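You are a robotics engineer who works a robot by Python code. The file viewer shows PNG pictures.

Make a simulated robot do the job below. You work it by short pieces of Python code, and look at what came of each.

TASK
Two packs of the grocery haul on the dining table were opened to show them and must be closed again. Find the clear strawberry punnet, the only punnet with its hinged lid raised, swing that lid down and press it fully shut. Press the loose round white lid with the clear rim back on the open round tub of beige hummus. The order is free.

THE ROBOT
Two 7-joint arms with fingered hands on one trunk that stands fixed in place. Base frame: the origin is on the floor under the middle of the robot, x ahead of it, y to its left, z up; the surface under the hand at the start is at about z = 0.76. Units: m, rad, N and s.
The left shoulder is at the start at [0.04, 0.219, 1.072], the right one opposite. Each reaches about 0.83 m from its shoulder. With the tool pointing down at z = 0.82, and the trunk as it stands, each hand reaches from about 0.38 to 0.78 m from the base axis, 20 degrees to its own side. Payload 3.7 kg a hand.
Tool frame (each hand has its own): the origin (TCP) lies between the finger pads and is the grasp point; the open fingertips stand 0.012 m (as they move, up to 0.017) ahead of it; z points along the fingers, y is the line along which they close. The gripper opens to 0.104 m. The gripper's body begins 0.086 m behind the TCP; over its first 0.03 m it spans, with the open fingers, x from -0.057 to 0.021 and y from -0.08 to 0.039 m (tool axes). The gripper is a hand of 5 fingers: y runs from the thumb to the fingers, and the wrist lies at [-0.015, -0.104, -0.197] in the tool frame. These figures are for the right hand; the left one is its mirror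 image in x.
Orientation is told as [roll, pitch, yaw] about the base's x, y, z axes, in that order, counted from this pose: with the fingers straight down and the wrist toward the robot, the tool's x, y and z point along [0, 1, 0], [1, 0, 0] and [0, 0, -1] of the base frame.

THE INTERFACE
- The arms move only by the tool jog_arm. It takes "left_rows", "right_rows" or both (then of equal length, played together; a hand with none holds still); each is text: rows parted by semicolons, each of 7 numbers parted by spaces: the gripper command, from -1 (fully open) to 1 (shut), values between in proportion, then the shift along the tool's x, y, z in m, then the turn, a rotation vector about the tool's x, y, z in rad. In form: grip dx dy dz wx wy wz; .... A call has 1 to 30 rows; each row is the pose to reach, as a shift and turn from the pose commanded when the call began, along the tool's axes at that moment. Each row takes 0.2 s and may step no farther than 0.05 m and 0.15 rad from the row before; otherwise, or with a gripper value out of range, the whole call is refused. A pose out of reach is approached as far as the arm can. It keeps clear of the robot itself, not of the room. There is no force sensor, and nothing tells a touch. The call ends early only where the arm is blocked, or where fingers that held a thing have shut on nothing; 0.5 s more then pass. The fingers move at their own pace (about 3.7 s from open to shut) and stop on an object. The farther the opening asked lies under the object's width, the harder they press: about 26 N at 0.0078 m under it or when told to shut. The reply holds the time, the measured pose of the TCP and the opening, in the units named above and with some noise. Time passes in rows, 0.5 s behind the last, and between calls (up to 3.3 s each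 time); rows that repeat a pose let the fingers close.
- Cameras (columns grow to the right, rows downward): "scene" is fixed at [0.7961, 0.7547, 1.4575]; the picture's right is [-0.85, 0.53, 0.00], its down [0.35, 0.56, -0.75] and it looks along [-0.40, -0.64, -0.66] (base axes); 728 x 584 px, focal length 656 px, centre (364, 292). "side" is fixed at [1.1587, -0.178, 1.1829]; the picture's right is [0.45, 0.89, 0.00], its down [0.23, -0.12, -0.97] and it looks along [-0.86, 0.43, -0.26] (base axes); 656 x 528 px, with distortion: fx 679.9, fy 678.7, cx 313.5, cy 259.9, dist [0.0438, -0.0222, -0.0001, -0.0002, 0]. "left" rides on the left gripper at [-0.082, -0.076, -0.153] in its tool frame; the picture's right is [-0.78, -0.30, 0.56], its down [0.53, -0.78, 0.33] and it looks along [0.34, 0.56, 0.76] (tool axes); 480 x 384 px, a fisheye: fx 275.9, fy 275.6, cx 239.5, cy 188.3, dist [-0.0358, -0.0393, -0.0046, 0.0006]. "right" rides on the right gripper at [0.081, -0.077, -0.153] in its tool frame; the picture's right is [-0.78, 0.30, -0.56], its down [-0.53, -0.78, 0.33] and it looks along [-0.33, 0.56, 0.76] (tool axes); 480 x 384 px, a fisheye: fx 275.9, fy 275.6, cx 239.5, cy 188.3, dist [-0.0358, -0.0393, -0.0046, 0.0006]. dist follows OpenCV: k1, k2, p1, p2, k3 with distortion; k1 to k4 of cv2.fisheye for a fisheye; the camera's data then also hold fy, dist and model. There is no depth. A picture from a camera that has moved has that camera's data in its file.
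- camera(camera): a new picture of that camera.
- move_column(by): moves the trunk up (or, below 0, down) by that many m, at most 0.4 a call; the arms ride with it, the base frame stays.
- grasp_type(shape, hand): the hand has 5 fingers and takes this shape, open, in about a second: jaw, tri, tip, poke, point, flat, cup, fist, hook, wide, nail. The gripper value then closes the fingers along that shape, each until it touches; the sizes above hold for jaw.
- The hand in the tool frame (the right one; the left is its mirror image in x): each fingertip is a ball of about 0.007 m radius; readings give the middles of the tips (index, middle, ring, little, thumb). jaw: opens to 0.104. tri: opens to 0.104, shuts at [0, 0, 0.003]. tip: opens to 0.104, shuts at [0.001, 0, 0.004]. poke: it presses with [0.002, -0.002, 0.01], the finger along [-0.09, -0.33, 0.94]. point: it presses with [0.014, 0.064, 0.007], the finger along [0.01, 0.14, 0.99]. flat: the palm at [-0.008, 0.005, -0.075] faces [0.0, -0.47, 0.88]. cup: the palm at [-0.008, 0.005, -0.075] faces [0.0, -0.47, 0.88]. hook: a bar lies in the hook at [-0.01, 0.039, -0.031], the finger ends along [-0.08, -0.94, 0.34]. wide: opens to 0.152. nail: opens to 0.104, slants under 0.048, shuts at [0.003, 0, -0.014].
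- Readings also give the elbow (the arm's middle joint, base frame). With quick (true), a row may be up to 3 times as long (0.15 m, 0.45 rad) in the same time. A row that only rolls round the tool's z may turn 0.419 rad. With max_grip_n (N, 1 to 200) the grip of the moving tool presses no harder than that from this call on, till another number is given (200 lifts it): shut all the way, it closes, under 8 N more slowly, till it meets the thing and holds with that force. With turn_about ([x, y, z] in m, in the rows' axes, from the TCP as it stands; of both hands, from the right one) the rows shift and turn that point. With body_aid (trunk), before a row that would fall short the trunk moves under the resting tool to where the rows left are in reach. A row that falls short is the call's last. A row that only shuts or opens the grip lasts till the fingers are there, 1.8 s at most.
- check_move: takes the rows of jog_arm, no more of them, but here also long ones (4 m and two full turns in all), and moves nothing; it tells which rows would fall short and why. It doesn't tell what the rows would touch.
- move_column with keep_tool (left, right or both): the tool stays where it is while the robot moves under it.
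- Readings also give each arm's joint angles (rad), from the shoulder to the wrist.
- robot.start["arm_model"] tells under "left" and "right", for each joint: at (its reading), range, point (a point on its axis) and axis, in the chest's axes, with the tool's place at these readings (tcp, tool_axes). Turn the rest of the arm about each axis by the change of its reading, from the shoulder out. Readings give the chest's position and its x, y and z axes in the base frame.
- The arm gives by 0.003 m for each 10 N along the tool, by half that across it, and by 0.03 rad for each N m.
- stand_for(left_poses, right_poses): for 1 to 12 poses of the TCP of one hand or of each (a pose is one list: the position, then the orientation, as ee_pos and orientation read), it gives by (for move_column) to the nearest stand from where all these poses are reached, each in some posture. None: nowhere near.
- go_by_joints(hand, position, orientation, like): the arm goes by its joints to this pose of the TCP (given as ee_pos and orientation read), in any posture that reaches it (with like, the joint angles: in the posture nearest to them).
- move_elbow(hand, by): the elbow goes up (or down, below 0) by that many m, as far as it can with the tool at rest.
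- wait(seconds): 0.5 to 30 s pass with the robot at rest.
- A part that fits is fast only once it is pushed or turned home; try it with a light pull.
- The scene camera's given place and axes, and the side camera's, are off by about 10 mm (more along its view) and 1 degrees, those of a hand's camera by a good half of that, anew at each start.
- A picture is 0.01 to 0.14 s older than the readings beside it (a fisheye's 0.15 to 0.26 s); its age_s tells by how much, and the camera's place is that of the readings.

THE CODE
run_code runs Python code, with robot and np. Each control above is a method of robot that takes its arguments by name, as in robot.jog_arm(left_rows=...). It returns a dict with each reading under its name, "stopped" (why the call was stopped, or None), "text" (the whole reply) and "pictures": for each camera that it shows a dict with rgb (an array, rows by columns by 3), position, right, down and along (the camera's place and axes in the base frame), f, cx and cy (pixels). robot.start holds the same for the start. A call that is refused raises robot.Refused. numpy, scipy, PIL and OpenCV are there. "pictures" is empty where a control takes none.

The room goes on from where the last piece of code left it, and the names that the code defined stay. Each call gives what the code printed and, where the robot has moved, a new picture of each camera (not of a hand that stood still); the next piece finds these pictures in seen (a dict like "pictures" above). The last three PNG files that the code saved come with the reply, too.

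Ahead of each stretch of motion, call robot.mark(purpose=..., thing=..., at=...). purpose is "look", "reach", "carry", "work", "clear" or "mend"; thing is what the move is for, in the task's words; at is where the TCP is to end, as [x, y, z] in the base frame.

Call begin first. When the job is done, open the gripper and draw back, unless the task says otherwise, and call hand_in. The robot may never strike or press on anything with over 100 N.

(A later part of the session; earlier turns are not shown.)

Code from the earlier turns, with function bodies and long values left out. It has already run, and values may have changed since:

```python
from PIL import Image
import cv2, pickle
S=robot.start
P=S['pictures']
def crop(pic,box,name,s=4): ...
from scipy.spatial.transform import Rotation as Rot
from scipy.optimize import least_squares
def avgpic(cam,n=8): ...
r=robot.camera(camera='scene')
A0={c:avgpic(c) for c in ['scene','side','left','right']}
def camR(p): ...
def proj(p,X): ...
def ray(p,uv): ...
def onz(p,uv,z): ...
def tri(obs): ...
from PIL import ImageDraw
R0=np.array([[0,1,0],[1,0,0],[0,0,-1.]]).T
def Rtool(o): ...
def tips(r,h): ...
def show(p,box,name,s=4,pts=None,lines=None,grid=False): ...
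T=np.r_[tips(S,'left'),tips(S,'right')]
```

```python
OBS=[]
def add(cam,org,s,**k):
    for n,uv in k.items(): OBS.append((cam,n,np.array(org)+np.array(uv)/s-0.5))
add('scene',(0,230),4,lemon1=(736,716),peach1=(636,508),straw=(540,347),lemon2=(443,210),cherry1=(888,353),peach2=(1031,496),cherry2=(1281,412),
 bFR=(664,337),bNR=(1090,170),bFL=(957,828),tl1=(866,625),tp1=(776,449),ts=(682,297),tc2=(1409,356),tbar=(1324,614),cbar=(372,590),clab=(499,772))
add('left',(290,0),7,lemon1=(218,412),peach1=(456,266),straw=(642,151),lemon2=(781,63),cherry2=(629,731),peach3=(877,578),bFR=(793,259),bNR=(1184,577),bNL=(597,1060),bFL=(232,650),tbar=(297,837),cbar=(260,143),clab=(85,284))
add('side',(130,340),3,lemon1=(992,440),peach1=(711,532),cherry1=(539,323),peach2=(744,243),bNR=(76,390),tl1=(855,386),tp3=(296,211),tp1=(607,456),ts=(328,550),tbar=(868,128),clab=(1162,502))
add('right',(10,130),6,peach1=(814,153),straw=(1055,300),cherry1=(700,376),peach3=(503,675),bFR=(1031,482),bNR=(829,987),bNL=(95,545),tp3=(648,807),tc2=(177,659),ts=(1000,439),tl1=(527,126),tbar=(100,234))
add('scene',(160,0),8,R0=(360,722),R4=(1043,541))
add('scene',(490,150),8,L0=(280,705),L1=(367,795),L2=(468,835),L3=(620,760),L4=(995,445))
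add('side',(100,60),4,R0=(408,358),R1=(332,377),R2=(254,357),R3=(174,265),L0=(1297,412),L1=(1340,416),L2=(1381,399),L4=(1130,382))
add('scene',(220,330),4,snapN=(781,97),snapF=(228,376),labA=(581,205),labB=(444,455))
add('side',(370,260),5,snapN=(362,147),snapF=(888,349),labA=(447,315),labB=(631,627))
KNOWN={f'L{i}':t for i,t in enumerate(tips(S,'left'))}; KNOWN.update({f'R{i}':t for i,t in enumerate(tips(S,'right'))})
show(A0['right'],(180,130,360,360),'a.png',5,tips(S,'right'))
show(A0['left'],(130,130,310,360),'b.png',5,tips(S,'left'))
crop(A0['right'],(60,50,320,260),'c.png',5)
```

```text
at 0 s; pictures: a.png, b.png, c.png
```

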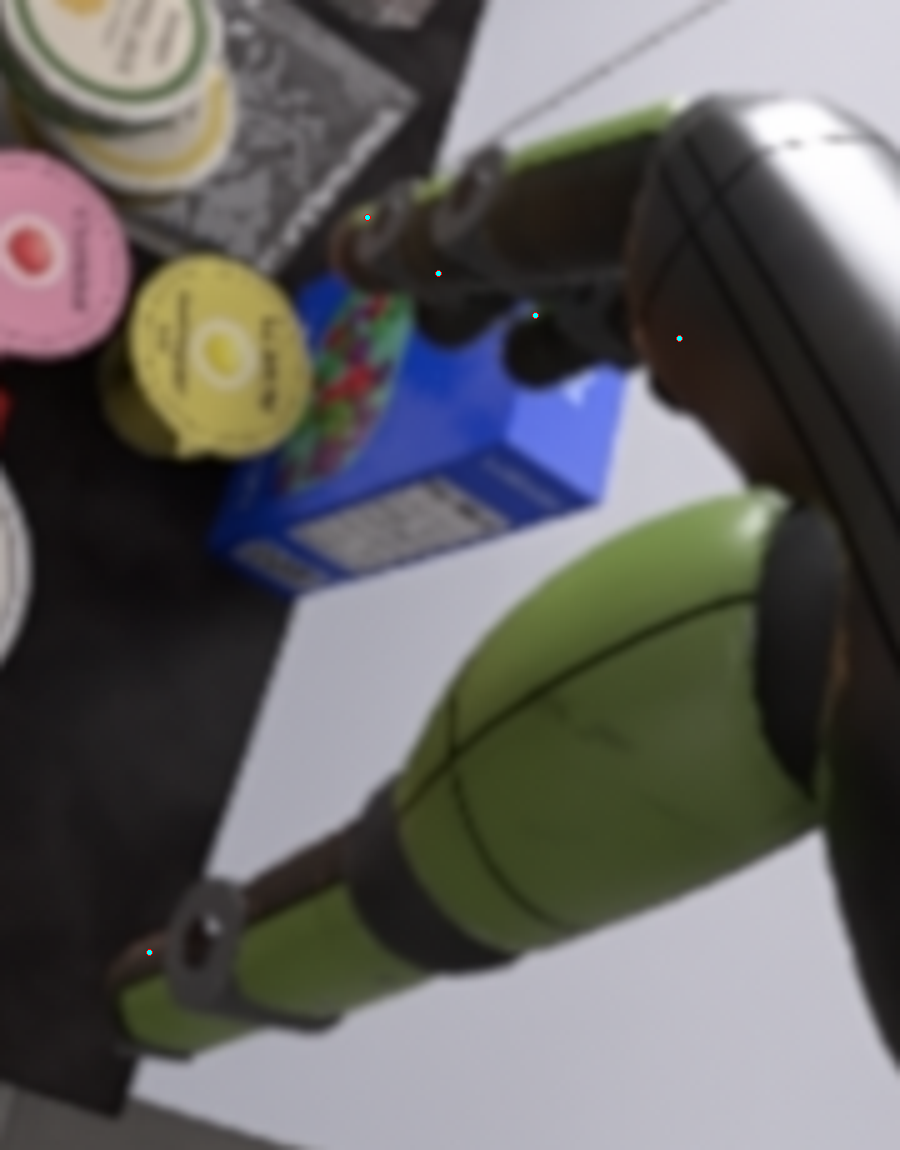

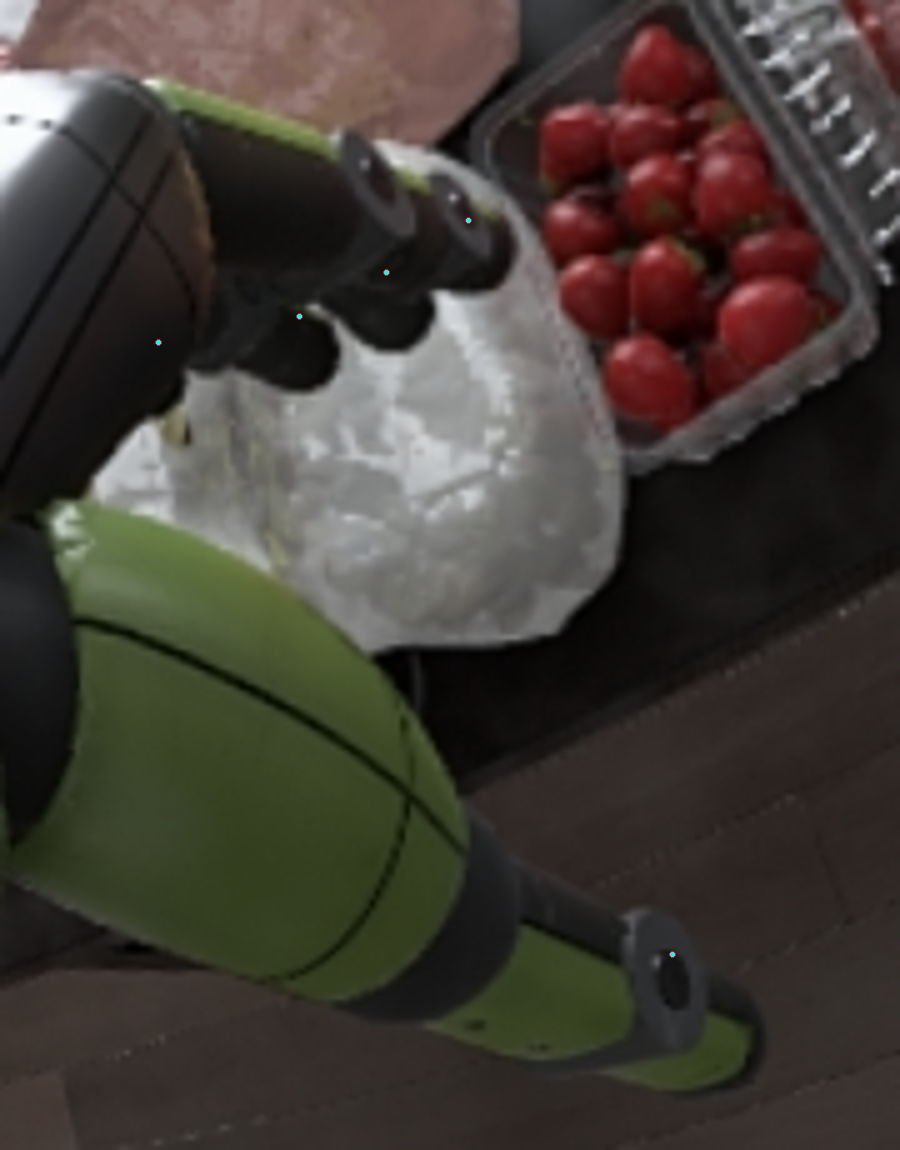

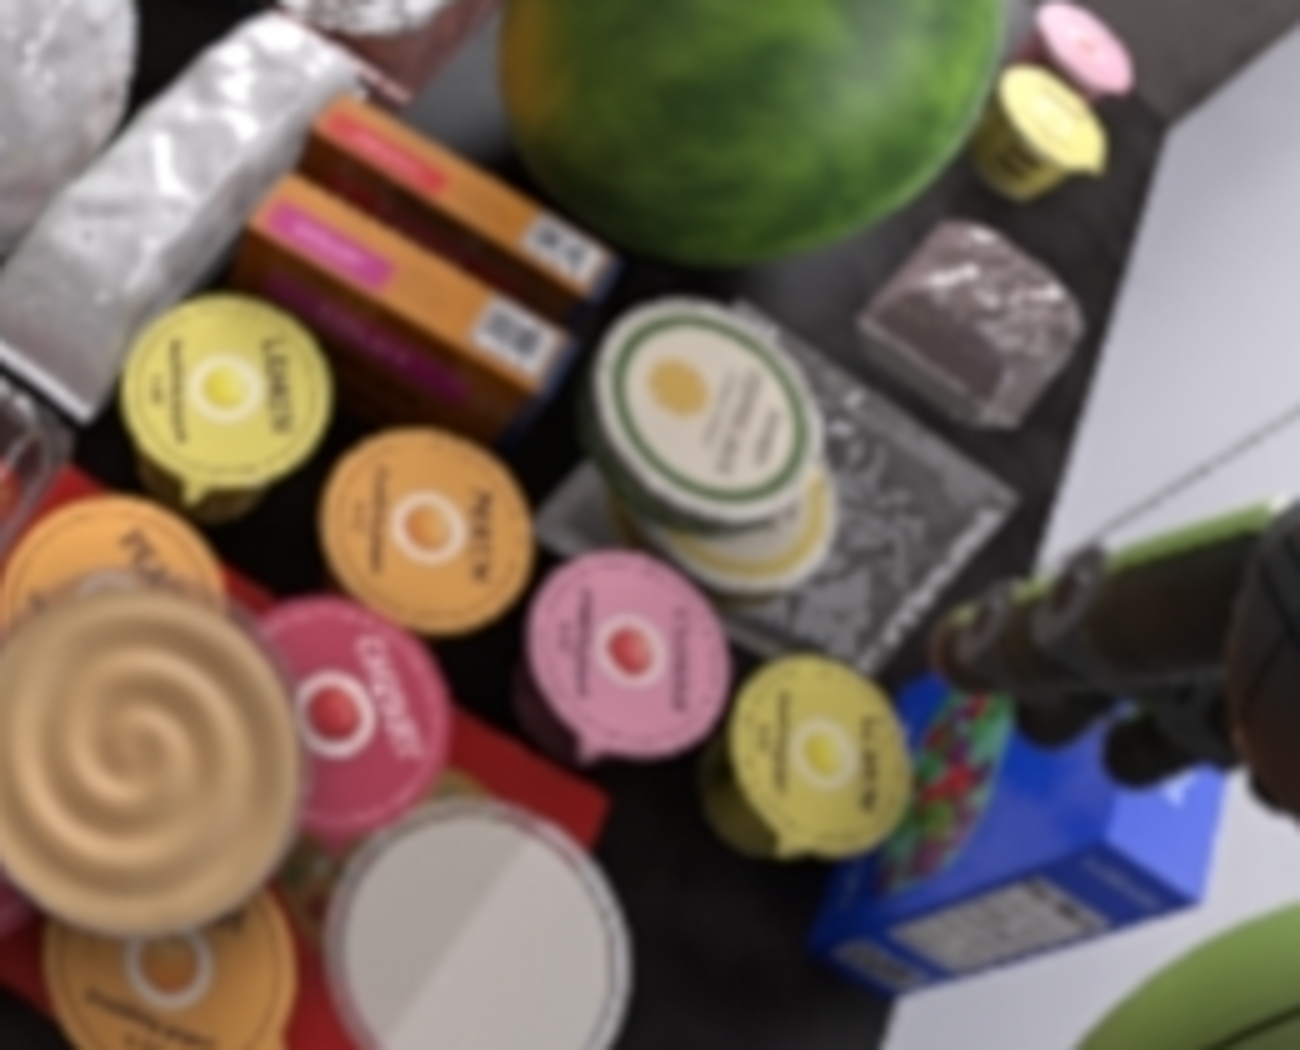

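```python
add('right',(60,50),5,lemon1=(226,389),lemon2=(824,753),cbar=(511,336),clab=(329,244),pj=(678,386),chbar=(560,247))
add('scene',(0,230),4,pj=(211,517),chbar=(185,692))
add('left',(290,0),7,pj=(357,51),chbar=(158,105))
add('right',(180,130),5,R0=(373,250),R1=(455,304),R2=(545,346),R4=(162,1000))
add('left',(130,130),5,L0=(472,250),L1=(390,308),L2=(297,348),L4=(708,1035))
def corr(p,x):
    q=dict(p);R=camR(p);q['position']=p['position']+x[:3]@R
    Rn=Rot.from_rotvec(x[3:6]).as_matrix()@R; q['right'],q['down'],q['along']=Rn; return q
CAMS=['scene','side','left','right']
VIEW={c:(c,A0[c]) for c in CAMS}
def BA(tipsig=0.0001,verbose=True):
    names=sorted({n for _,n,_ in OBS if n not in KNOWN and sum(1 for o in OBS if o[1]==n)>1})
    X0=[tri([(VIEW[c][1],uv) for c,m,uv in OBS if m==n])[0] for n in names]
    def f(x,det=False):
        C={v:corr(p,x[6*CAMS.index(c):][:6]) for v,(c,p) in VIEW.items()}
        X={n:x[25+3*i:28+3*i] for i,n in enumerate(names)}
        res=[];D=[]
        for v in VIEW:
            ob=[o for o in OBS if o[0]==v and (o[1] in X or o[1] in KNOWN)]
            if not ob: continue
            Pn=np.array([X[n] if n in X else KNOWN[n]+[0,0,x[24]] for _,n,_ in ob])
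            e=proj(C[v],Pn)-np.array([o[2] for o in ob]); w=np.array([0.4 if o[1] in X else 1.2 for o in ob])
            res+=list((e/w[:,None]).ravel()); D+=[(v,o[1],ee.round(1)) for o,ee in zip(ob,e)]
        for i in range(4):
            k=1 if i<2 else .6
            res+=list(x[6*i:6*i+3]/(np.array([.008,.008,.012])*k))+list(x[6*i+3:6*i+6]/(0.013*k))
        res.append(x[24]/tipsig)
        for grp in (['lemon1','peach1','straw','lemon2'],['cherry1','peach2','cherry2','peach3'],['bFR','bNR','bNL','bFL']):
            z=np.array([X[n][2] for n in grp]); res+=list((z-z.mean())/0.0005)
        return (C,X,D) if det else np.array(res)
    s=least_squares(f,np.r_[np.zeros(25),np.ravel(X0)],loss='soft_l1',f_scale=2,x_scale=0.01)
    C,X,D=f(s.x,True)
    print('cost',s.cost,'tipoff',s.x[24]); print(s.x[:24].reshape(4,6).round(4))
    if verbose:
        for n in X: print(n,X[n].round(4))
        print([d for d in D if np.abs(d[2]).max()>1])
    return C,X,{c:s.x[6*i:6*i+6] for i,c in enumerate(CAMS)}
C,X,CX=BA(0.01,False)
C,X,CX=BA()
```

```text
cost 40.49081655282562 tipoff -0.0033322183121314505
[[ 0.0025 -0.0043 -0.0046  0.0011  0.0051  0.0067]
 [-0.0027 -0.0018 -0.0027 -0.0063 -0.0038 -0.0097]
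 [-0.0027 -0.0038  0.0132 -0.0025 -0.0121  0.0029]
 [-0.0027 -0.0043  0.0023 -0.0009  0.0028 -0.0059]]
cost 40.932629097607936 tipoff -2.6408254111030235e-06
[[ 0.0025 -0.0067 -0.0068  0.0009  0.0051  0.0068]
 [-0.0026 -0.0048 -0.0036 -0.0065 -0.0037 -0.0099]
 [-0.0046 -0.0049  0.0107 -0.0025 -0.0121  0.0028]
 [-0.0009 -0.0054 -0.0002 -0.0008  0.0027 -0.0058]]
bFL [0.6662 0.2404 0.7798]
bFR [ 0.6737 -0.0294  0.7806]
bNL [0.4795 0.2337 0.7801]
bNR [ 0.4887 -0.0377  0.7798]
cbar [0.7995 0.1084 0.8426]
chbar [0.8589 0.1166 0.8391]
cherry1 [0.6187 0.0859 0.8395]
cherry2 [0.5161 0.1834 0.8399]
clab [0.7859 0.197  0.8401]
labA [0.5357 0.3337 0.9005]
labB [0.5904 0.3476 0.8373]
lemon1 [0.7159 0.195  0.8195]
lemon2 [ 0.7283 -0.0965  0.8195]
peach1 [0.7149 0.0931 0.8195]
peach2 [0.6041 0.1743 0.8394]
peach3 [0.513  0.0943 0.8394]
pj [0.8372 0.0366 0.8315]
snapF [0.6544 0.3559 0.927 ]
snapN [0.4792 0.349  0.9268]
straw [ 0.7189 -0.0023  0.8195]
tbar [0.5466 0.2689 0.8395]
tc2 [0.4632 0.1791 0.8371]
tl1 [0.6667 0.1781 0.8161]
tp1 [0.6637 0.0867 0.8162]
tp3 [0.503  0.0431 0.8378]
ts [ 0.6659 -0.0068  0.8156]
[('scene', 'R0', array([ 0.5, -1.3])), ('scene', 'L0', array([ 1.5, -0. ])), ('scene', 'L1', array([ 1.4, -1.8])), ('side', 'R0', array([-1.2,  0.5])), ('side', 'L0', array([-0.1,  1.4])), ('left', 'L0', array([1.1, 0.4])), ('left', 'L4', array([-1.7, -1.3])), ('right', 'R1', array([-1.6,  0.5])), ('right', 'R4', array([ 0.8, -2.1]))]
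at 0 s; pictures: none, as the robot has not moved
```

```python
def circ(c,r,n=180):
    a=np.linspace(0,2*np.pi,n+1); return np.c_[c[0]+r*np.cos(a),c[1]+r*np.sin(a),np.full(n+1,c[2])]
def px(org,s,pts): return np.array(org)+np.array(pts)/s-0.5
def fitcirc(obs,x0):
    def f(x):
        res=[]
        for p,uv in obs:
            Q=onz(p,uv,x[2]); d=Q[:,:2]-x[:2]; n=np.linalg.norm(d,axis=1)
            Qc=np.c_[x[:2]+d/n[:,None]*x[3],np.full(len(d),x[2])]
            t=np.c_[-d[:,1],d[:,0],0*n]/n[:,None]*1e-4
            a=proj(p,Qc);tt=proj(p,Qc+t)-a;tt/=np.linalg.norm(tt,axis=1)[:,None]
            e=uv-a;res+=list(e[:,0]*tt[:,1]-e[:,1]*tt[:,0])
        return np.array(res)
    s=least_squares(f,x0,x_scale=0.01);print(s.x.round(4),s.fun.round(1));return s.x
tub=fitcirc([(C['side'],px((130,340),4,[(567,152),(1000,148),(780,59),(790,240)])),(C['scene'],px((160,255),6,[(715,113),(949,268),(423,320),(660,462),(500,425),(850,410)]))],[.56,.135,.88,.055])
lid=fitcirc([(C['right'],px((10,130),6,[(689,650),(1058,680),(890,860),(860,476)])),(C['side'],px((130,340),4,[(340,520),(567,660),(57,715)])),(C['scene'],px((160,255),6,[(400,113),(131,300)]))],[.6,-.02,.79,.058])
L=[circ(tub[:3],tub[3]),circ(lid[:3],lid[3]),circ([lid[0],lid[1],.78],lid[3])]
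show(C['scene'],(160,255,340,380),'a.png',7,lines=L)
show(C['side'],(130,340,400,528),'b.png',5,lines=L)
show(C['left'],(340,20,470,120),'c.png',9,lines=L)
```

```text
[0.558  0.1362 0.8812 0.0583] [-0.1  0.1 -0.   0.1  0.2 -0.1  0.  -0.  -0.3  0.2]
[ 0.5875 -0.0095  0.7875  0.0619] [-0.6 -0.1  0.2 -0.6  0.2  0.4 -0.  -0.2  0.2]
at 0 s; pictures: a.png, b.png, c.png
```

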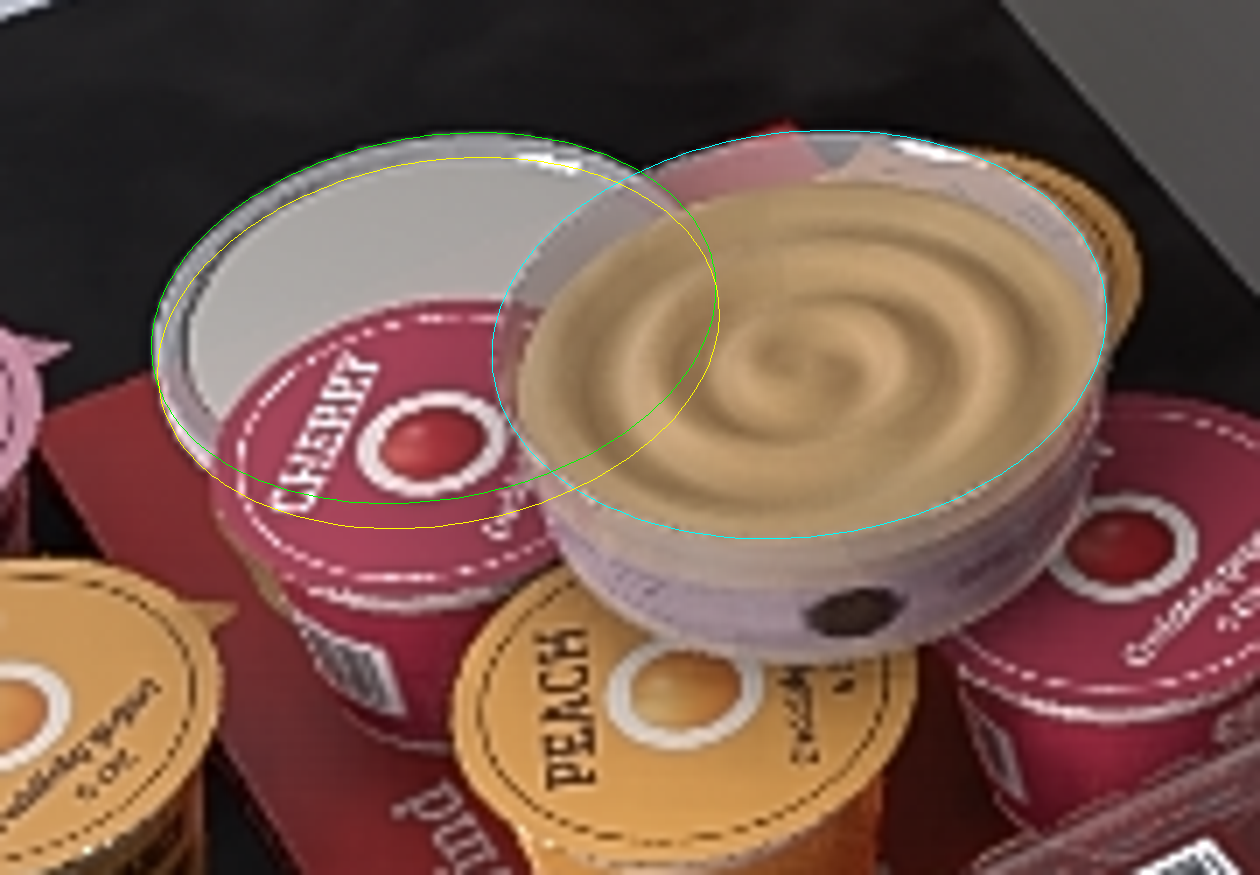

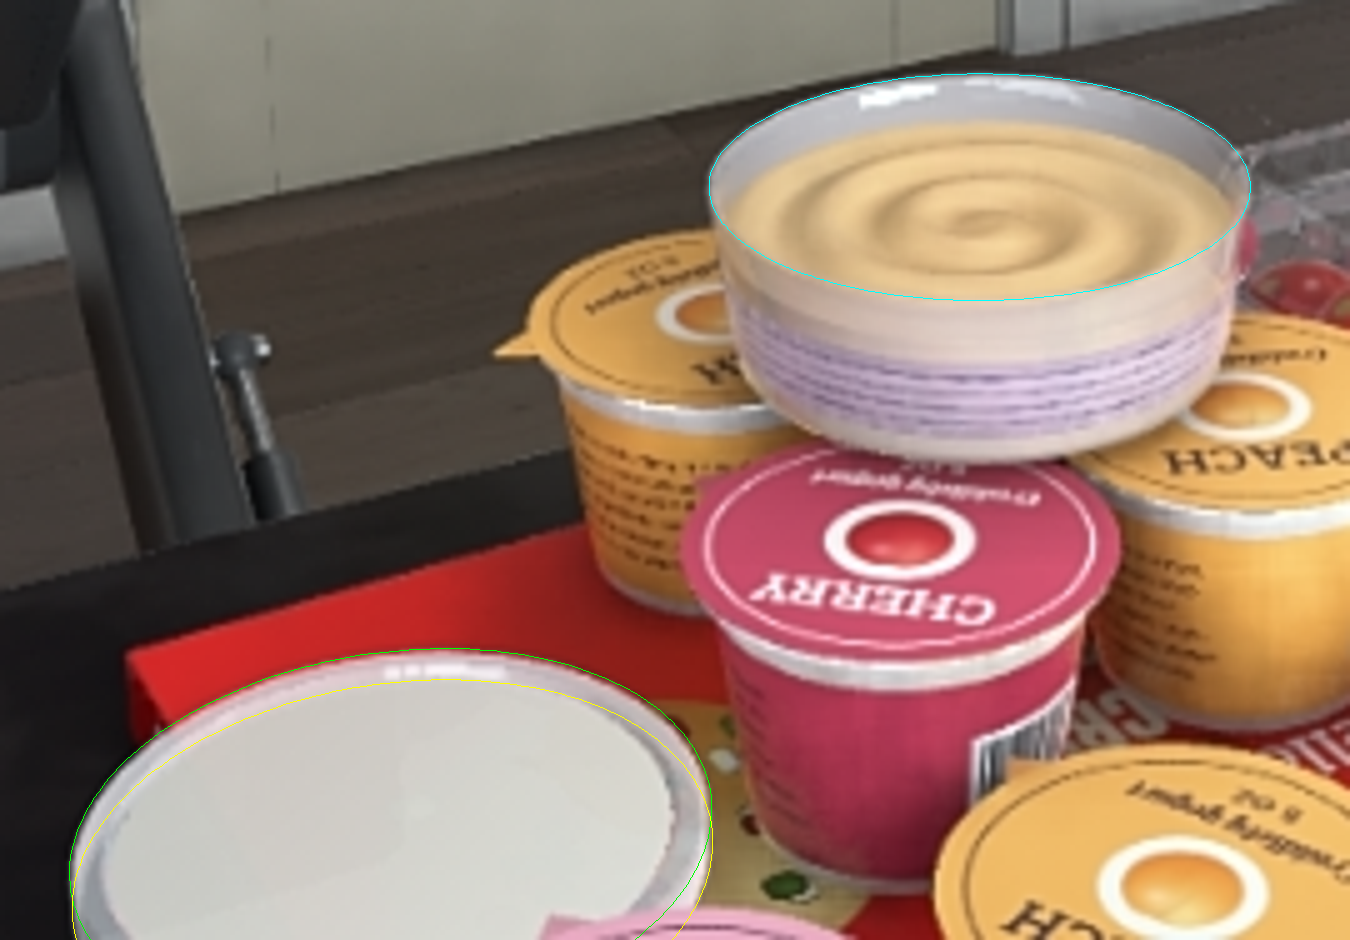

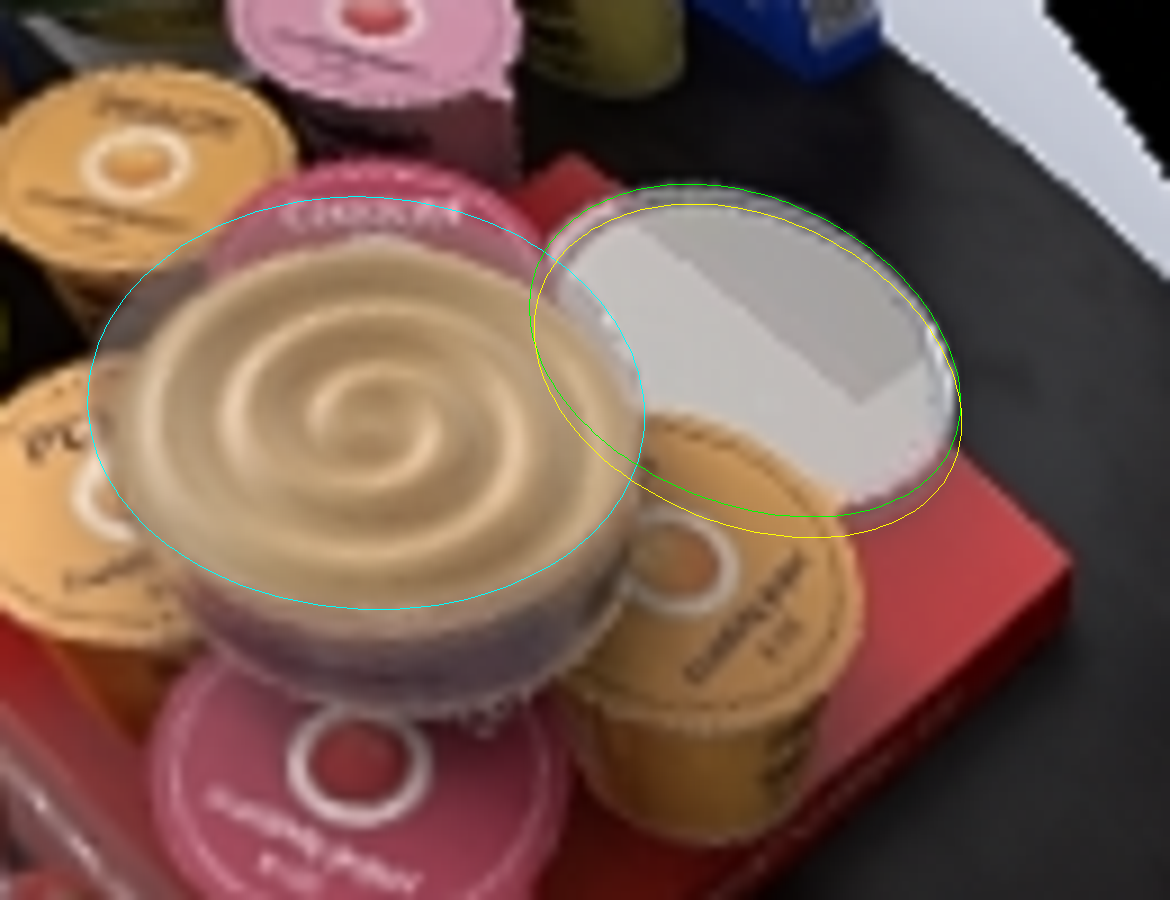

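```python
disc=fitcirc([(C['right'],px((10,130),6,[(714,660),(1030,680),(865,503),(885,833)])),(C['side'],px((130,340),5,[(440,680),(102,890),(673,830)])),(C['scene'],px((160,255),7,[(480,159),(188,345)]))],[.6,-.02,.79,.055])
def topview(p,z,xr,yr,name,res=0.0003,step=0.02,gain=1.0):
    xs=np.arange(xr[1],xr[0],-res);ys=np.arange(yr[1],yr[0],-res)
    Y,Xg=np.meshgrid(ys,xs);uv=proj(p,np.c_[Xg.ravel(),Y.ravel(),np.full(Xg.size,z)]).astype(np.float32)
    im=cv2.remap(p['rgb'],uv[:,0].reshape(Xg.shape),uv[:,1].reshape(Xg.shape),cv2.INTER_CUBIC)
    im=Image.fromarray((255*(im/255.)**(1/gain)).astype(np.uint8));d=ImageDraw.Draw(im)
    for x in np.arange(np.ceil(xr[0]/step)*step,xr[1],step):
        d.text((2,(xr[1]-x)/res-5),f'{x:.2f}',fill='yellow')
        for y in np.arange(np.ceil(yr[0]/step)*step,yr[1],step):
            u,v=(yr[1]-y)/res,(xr[1]-x)/res;d.line([u-3,v,u+3,v],fill='cyan');d.line([u,v-3,u,v+3],fill='cyan');d.text((u-10,2),f'{y:.2f}',fill='yellow')
    im.save(name)
topview(C['scene'],0.82,(.42,.74),(.27,.60),'a.png',gain=1.3)
topview(C['left'],0.82,(.42,.74),(.27,.60),'b.png',gain=1.3)
crop(C['side'],(420,250,656,450),'c.png',6)
```

```text
[ 0.5876 -0.0101  0.7846  0.0547] [-0.1  1.  -0.2  1.2 -0.1 -0.8 -0.1 -0.2  0.3]
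at 0 s; pictures: a.png, b.png, c.png
```

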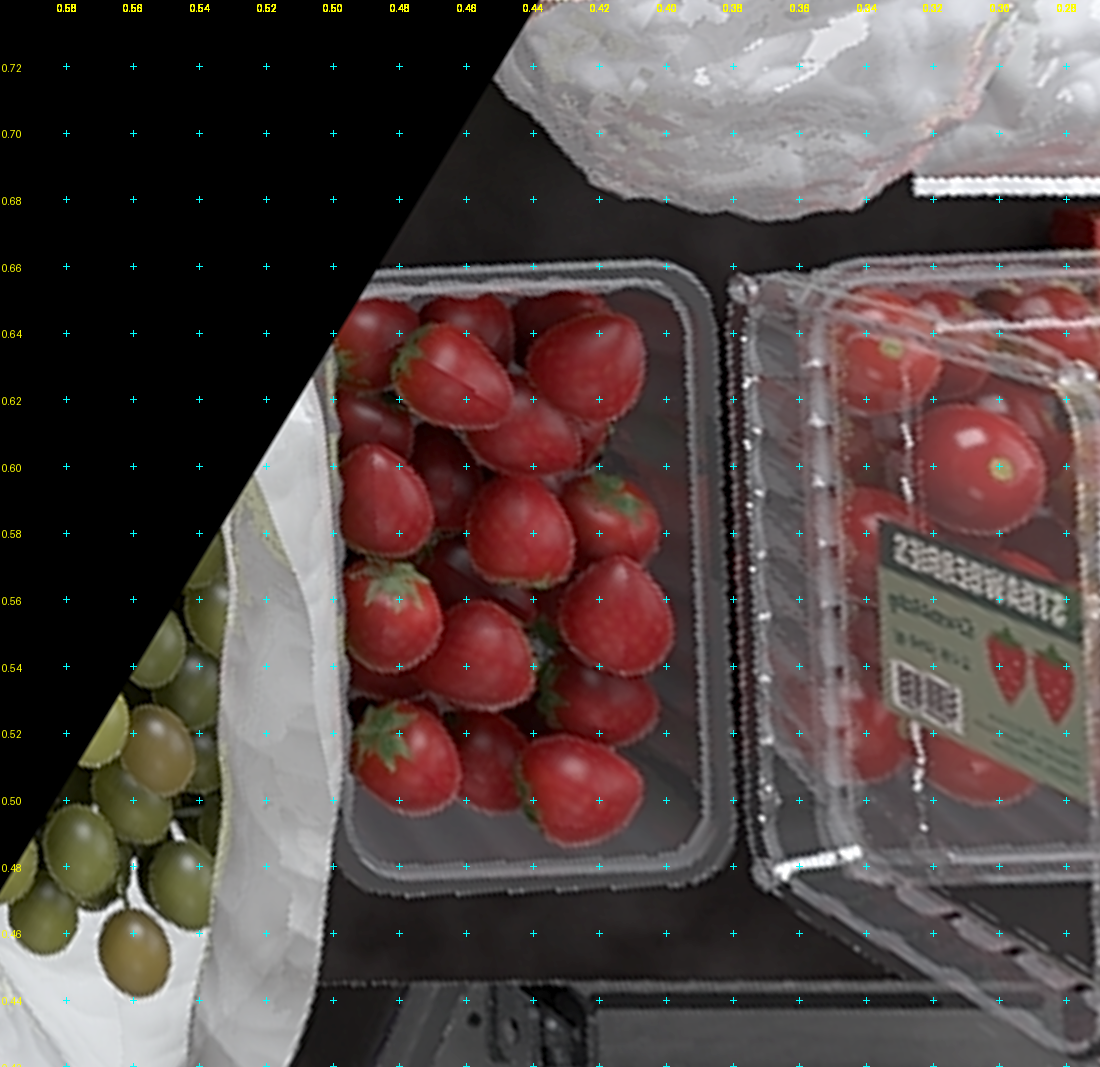

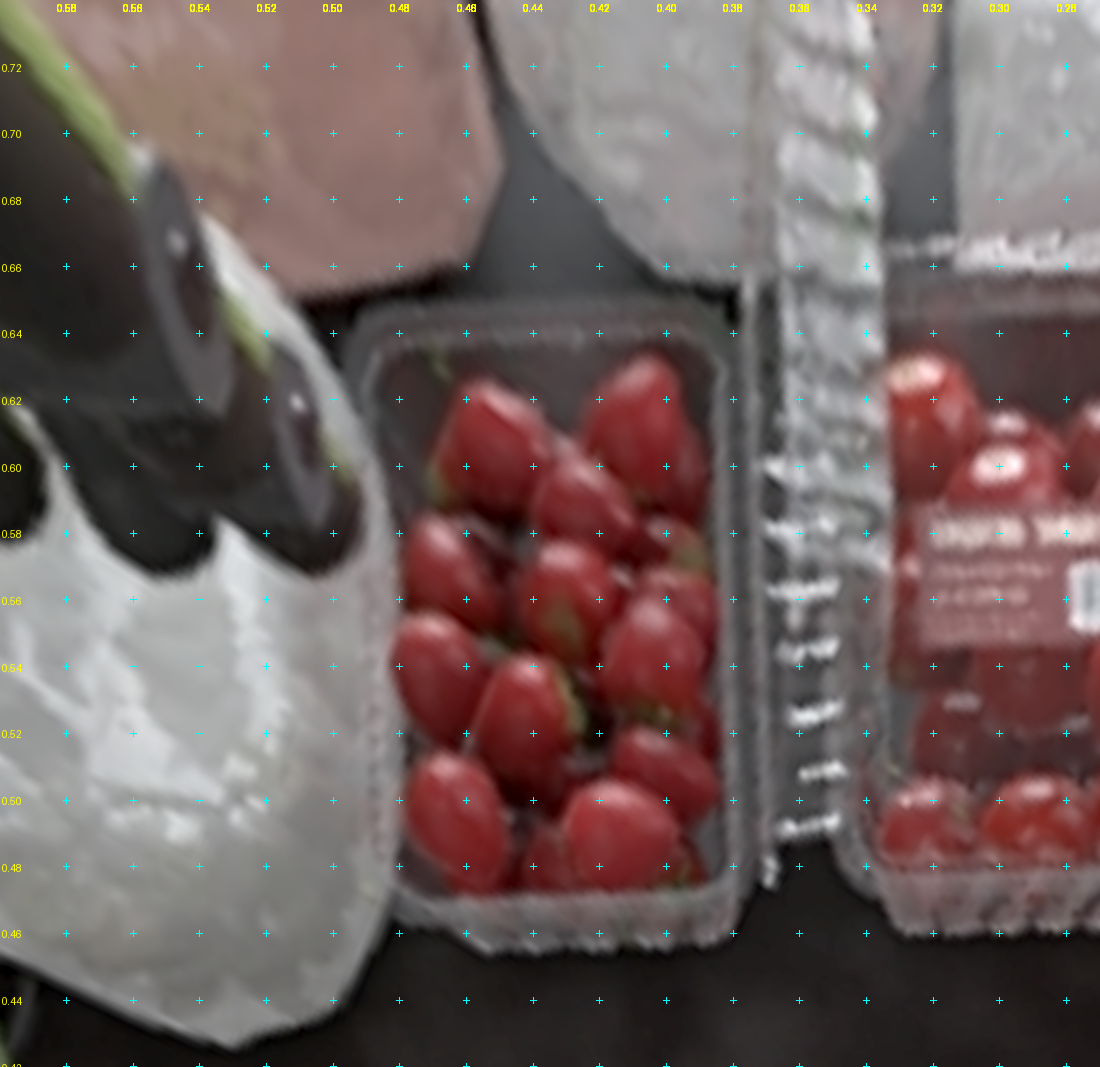

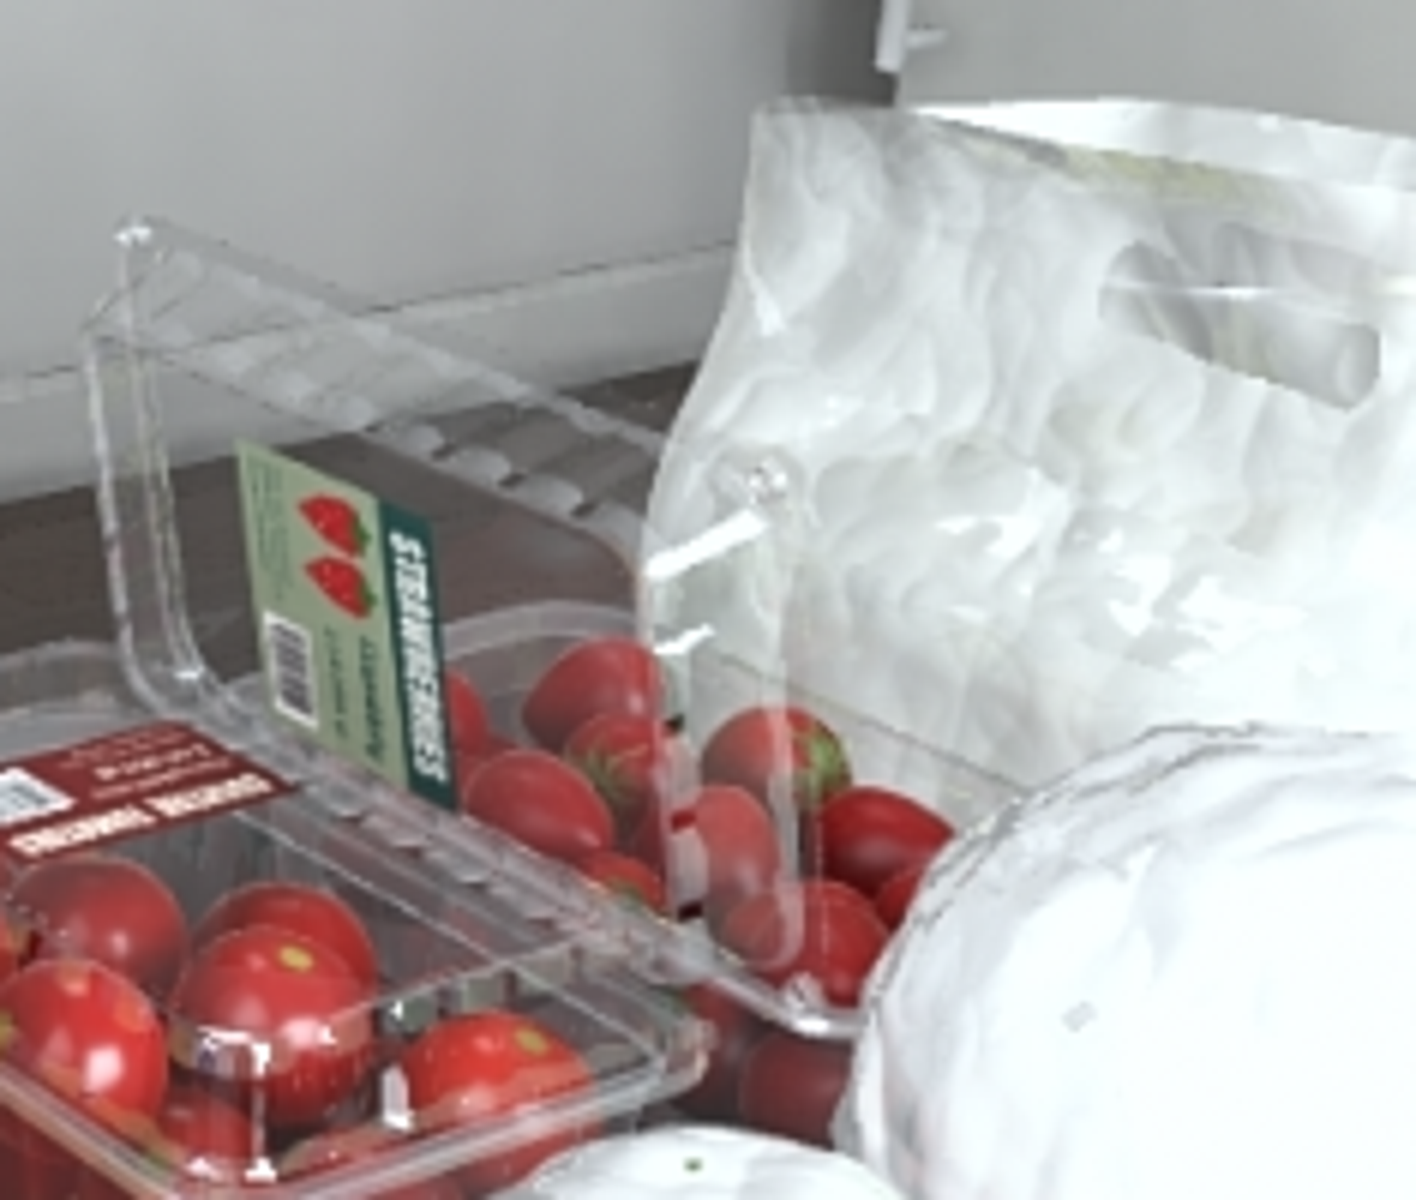

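```python
from scipy.spatial.transform import Slerp
from scipy.interpolate import CubicSpline, PchipInterpolator
CMD={h:(np.array(S[h+'_ee_pos'],float),Rtool([0,0,0])) for h in ['left','right']}
def mkrows(h,poses):
    p0,Rr=CMD[h];out=[]
    for g,p,R in poses:
        d=Rr.T@(np.array(p)-p0);w=Rot.from_matrix(Rr.T@R).as_rotvec()
        out.append(' '.join(f'{v:.5f}' for v in [g,*d,*w]))
    return '; '.join(out)
def path(h,way,g,vmax=0.04,wmax=0.12,nmin=2,start=None):
    # way: list of (pos,ori or R); smooth path, eased
    p0,Rr=start or CMD[h]
    Pn=np.array([p0]+[np.array(w[0],float) for w in way]);Rs=Rot.from_matrix([Rr]+[w[1] if np.shape(w[1])==(3,3) else Rtool(w[1]) for w in way])
    seg=np.maximum(np.linalg.norm(np.diff(Pn,axis=0),axis=1)/vmax,(Rs[:-1].inv()*Rs[1:]).magnitude()/wmax)+1e-6
    s=np.r_[0,np.cumsum(seg)];sp=PchipInterpolator(s,Pn);sl=Slerp(s,Rs)
    n=max(nmin,int(np.ceil(s[-1]+1.5)))
    v=np.minimum(1,np.minimum(np.arange(1,n+1),np.arange(n,0,-1))/2.5);u=np.minimum(np.cumsum(v)/v.sum(),1)*s[-1]
    gs=np.full(n,g) if np.isscalar(g) else np.linspace(g[0],g[1],n+1)[1:]
    return [(gs[i],sp(u[i]),sl(u[i]).as_matrix()) for i in range(n)]
def rep(r,h):
    print('t',r.get('t'),'stopped',r['stopped'],'pos',r[h+'_ee_pos'],'ori',r[h+'_orientation'],'w',r[h+'_gripper_width'],'| cmd',CMD[h][0].round(4))
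    print(' tips',r[h+'_fingertips'],'\n joints',r[h+'_joint angles'],'elbow',r[h+'_elbow'],'chest',r['chest position'])
def go(h,poses,**k):
    global LAST
    r=robot.jog_arm(**{h+'_rows':mkrows(h,poses)},**k);CMD[h]=(np.array(poses[-1][1],float),poses[-1][2]);LAST=r;rep(r,h)
    if r['stopped']: print(r['text'])
    return r
def chk(h,poses): print(robot.check_move(**{h+'_rows':mkrows(h,poses)})['text'])
for yaw in (-0.4,-0.2):
    o=[0,0,yaw]
    chk('right',[(-1,[.587,-.008,.87],Rtool(o)),(-1,[.587,-.008,.775],Rtool(o)),(-1,[.587,-.008,.91],Rtool(o)),(-1,[.558,.136,.91],Rtool([0,0,0])),(-1,[.558,.136,.86],Rtool([0,0,0]))])
for n,a,b in [('hinge far',(296,667),(800,990)),]:
    print(n,tri([(C['scene'],px((220,330),4,a)),(C['side'],px((420,250),6,b))]))
print(onz(C['scene'],px((220,330),4,[(805,378)]),0.818))
print('blue box',tri([(C['scene'],np.array([107.5,164])),(C['right'],px((180,130),5,(601,503)))]), onz(C['right'],px((180,130),5,[(208,548),(290,597)]),.76))
```

```text
every row is in reach
right fingertips at the last pose, as now bent (base frame): [[0.616, 0.141, 0.858], [0.617, 0.124, 0.857], [0.617, 0.107, 0.861], [0.615, 0.092, 0.88], [0.499, 0.136, 0.859]]
every row is in reach
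right fingertips at the last pose, as now bent (base frame): [[0.616, 0.141, 0.858], [0.617, 0.124, 0.857], [0.617, 0.107, 0.861], [0.615, 0.092, 0.88], [0.499, 0.136, 0.859]]
hinge far (array([0.65350714, 0.37664981, 0.82045173]), [array([ 0.2, -0.4]), array([0.4, 0.3])])
[[0.47567792 0.36722453 0.818     ]]
blue box (array([ 0.67173806, -0.19474366,  0.95884343]), [array([-0.1, -0.1]), array([-0.1,  0. ])]) [[ 0.67292054 -0.14606952  0.76      ]
 [ 0.6717599  -0.19347561  0.76      ]]
at 0 s; pictures: scene, side
```

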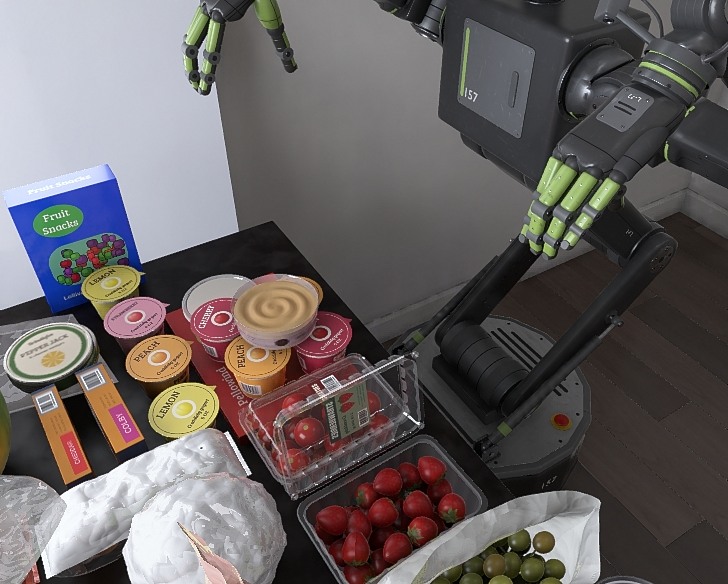

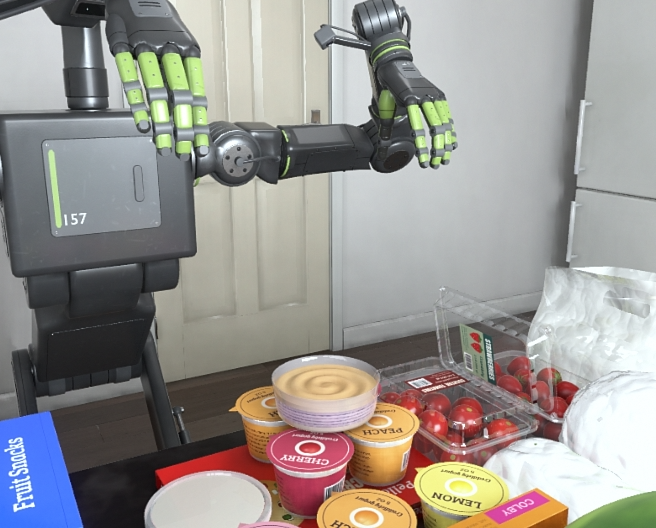

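```python
robot.mark(purpose='reach',thing='loose round white lid',at=[0.588,-0.008,0.78])
r=robot.grasp_type(shape='wide',hand='right');rep(r,'right');W0=r
YAW=-0.35
r=go('right',path('right',[([0.588,-0.008,0.845],[0,0,YAW])],(-1,-0.82)))
A1={c:avgpic(c,6) for c in ['scene','side','right']};r1=r
```

```text
t 0.9 stopped None pos [0.5072, 0.001, 1.1329] ori [-0.001, 0.001, -0.003] w 0.1482 | cmd [0.5072 0.0014 1.1329]
 tips [[0.0066, 0.0823, -0.0116], [-0.0111, 0.0814, -0.0114], [-0.028, 0.0795, -0.0136], [-0.0452, 0.0741, -0.0326], [-0.0011, -0.083, -0.0135]] 
 joints [2.077, 0.237, -1.403, 1.414, -1.726, 1.682, -1.983] elbow [0.313, -0.2734, 1.2244] chest [0.0013, 0.0024, 1.0709]
t 3.2 stopped None pos [0.5881, -0.008, 0.8428] ori [-0.002, -0.001, -0.351] w 0.1408 | cmd [ 0.588 -0.008  0.845]
 tips [[0.0059, 0.0745, -0.0075], [-0.0118, 0.0762, -0.0079], [-0.0267, 0.0765, -0.0111], [-0.0448, 0.073, -0.032], [0.0009, -0.0724, -0.0062]] 
 joints [1.627, 0.155, -1.756, 1.354, -2.135, 1.422, -1.499] elbow [0.3556, -0.2476, 1.0867] chest [0.0016, 0.0025, 1.0709]
at 3 s; pictures: scene, right, side
```

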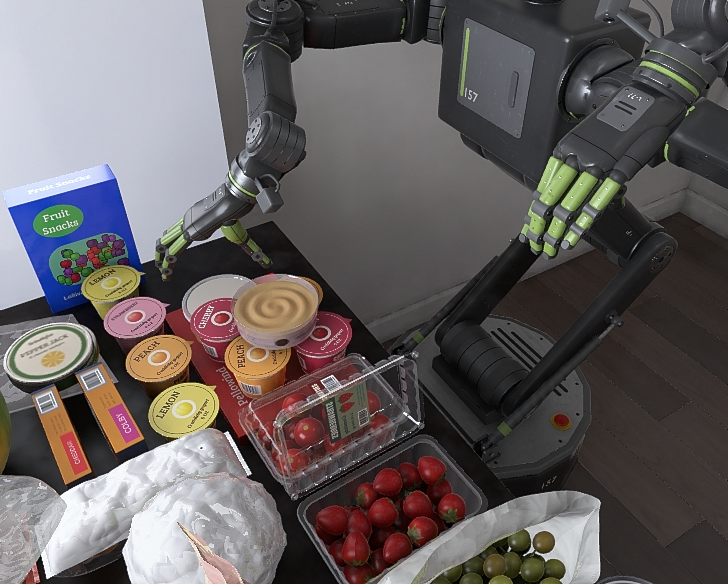

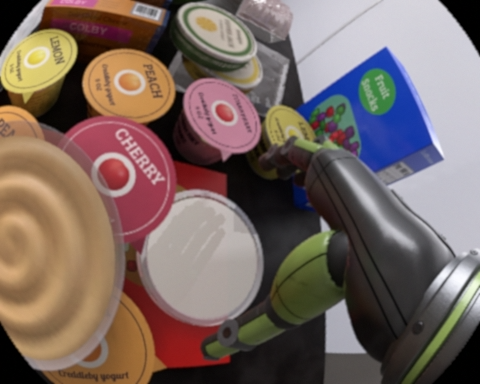

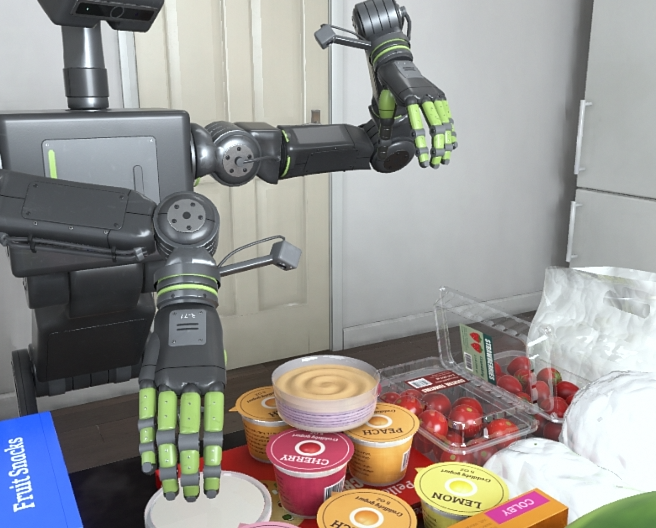

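```python
C1={c:corr(A1[c],CX[c]) for c in A1}
print(A1['right']['position'], r1['pictures'].keys())
T=tips(r1,'right');print(T.round(4))
FP=np.array(list(X.values()))
show(C1['right'],(0,0,340,384),'a.png',3,np.r_[T,FP],L)
show(C1['side'],(120,420,300,528),'b.png',7,T)
show(C1['scene'],(130,200,300,330),'c.png',7,T)
```

```text
[0.5442 0.0941 0.9948] dict_keys([])
[[ 0.6601 -0.0281  0.8504]
 [ 0.6556 -0.0453  0.8508]
 [ 0.6508 -0.0594  0.854 ]
 [ 0.6412 -0.0751  0.875 ]
 [ 0.5204  0.0178  0.8489]]
at 3 s; pictures: a.png, b.png, c.png
```

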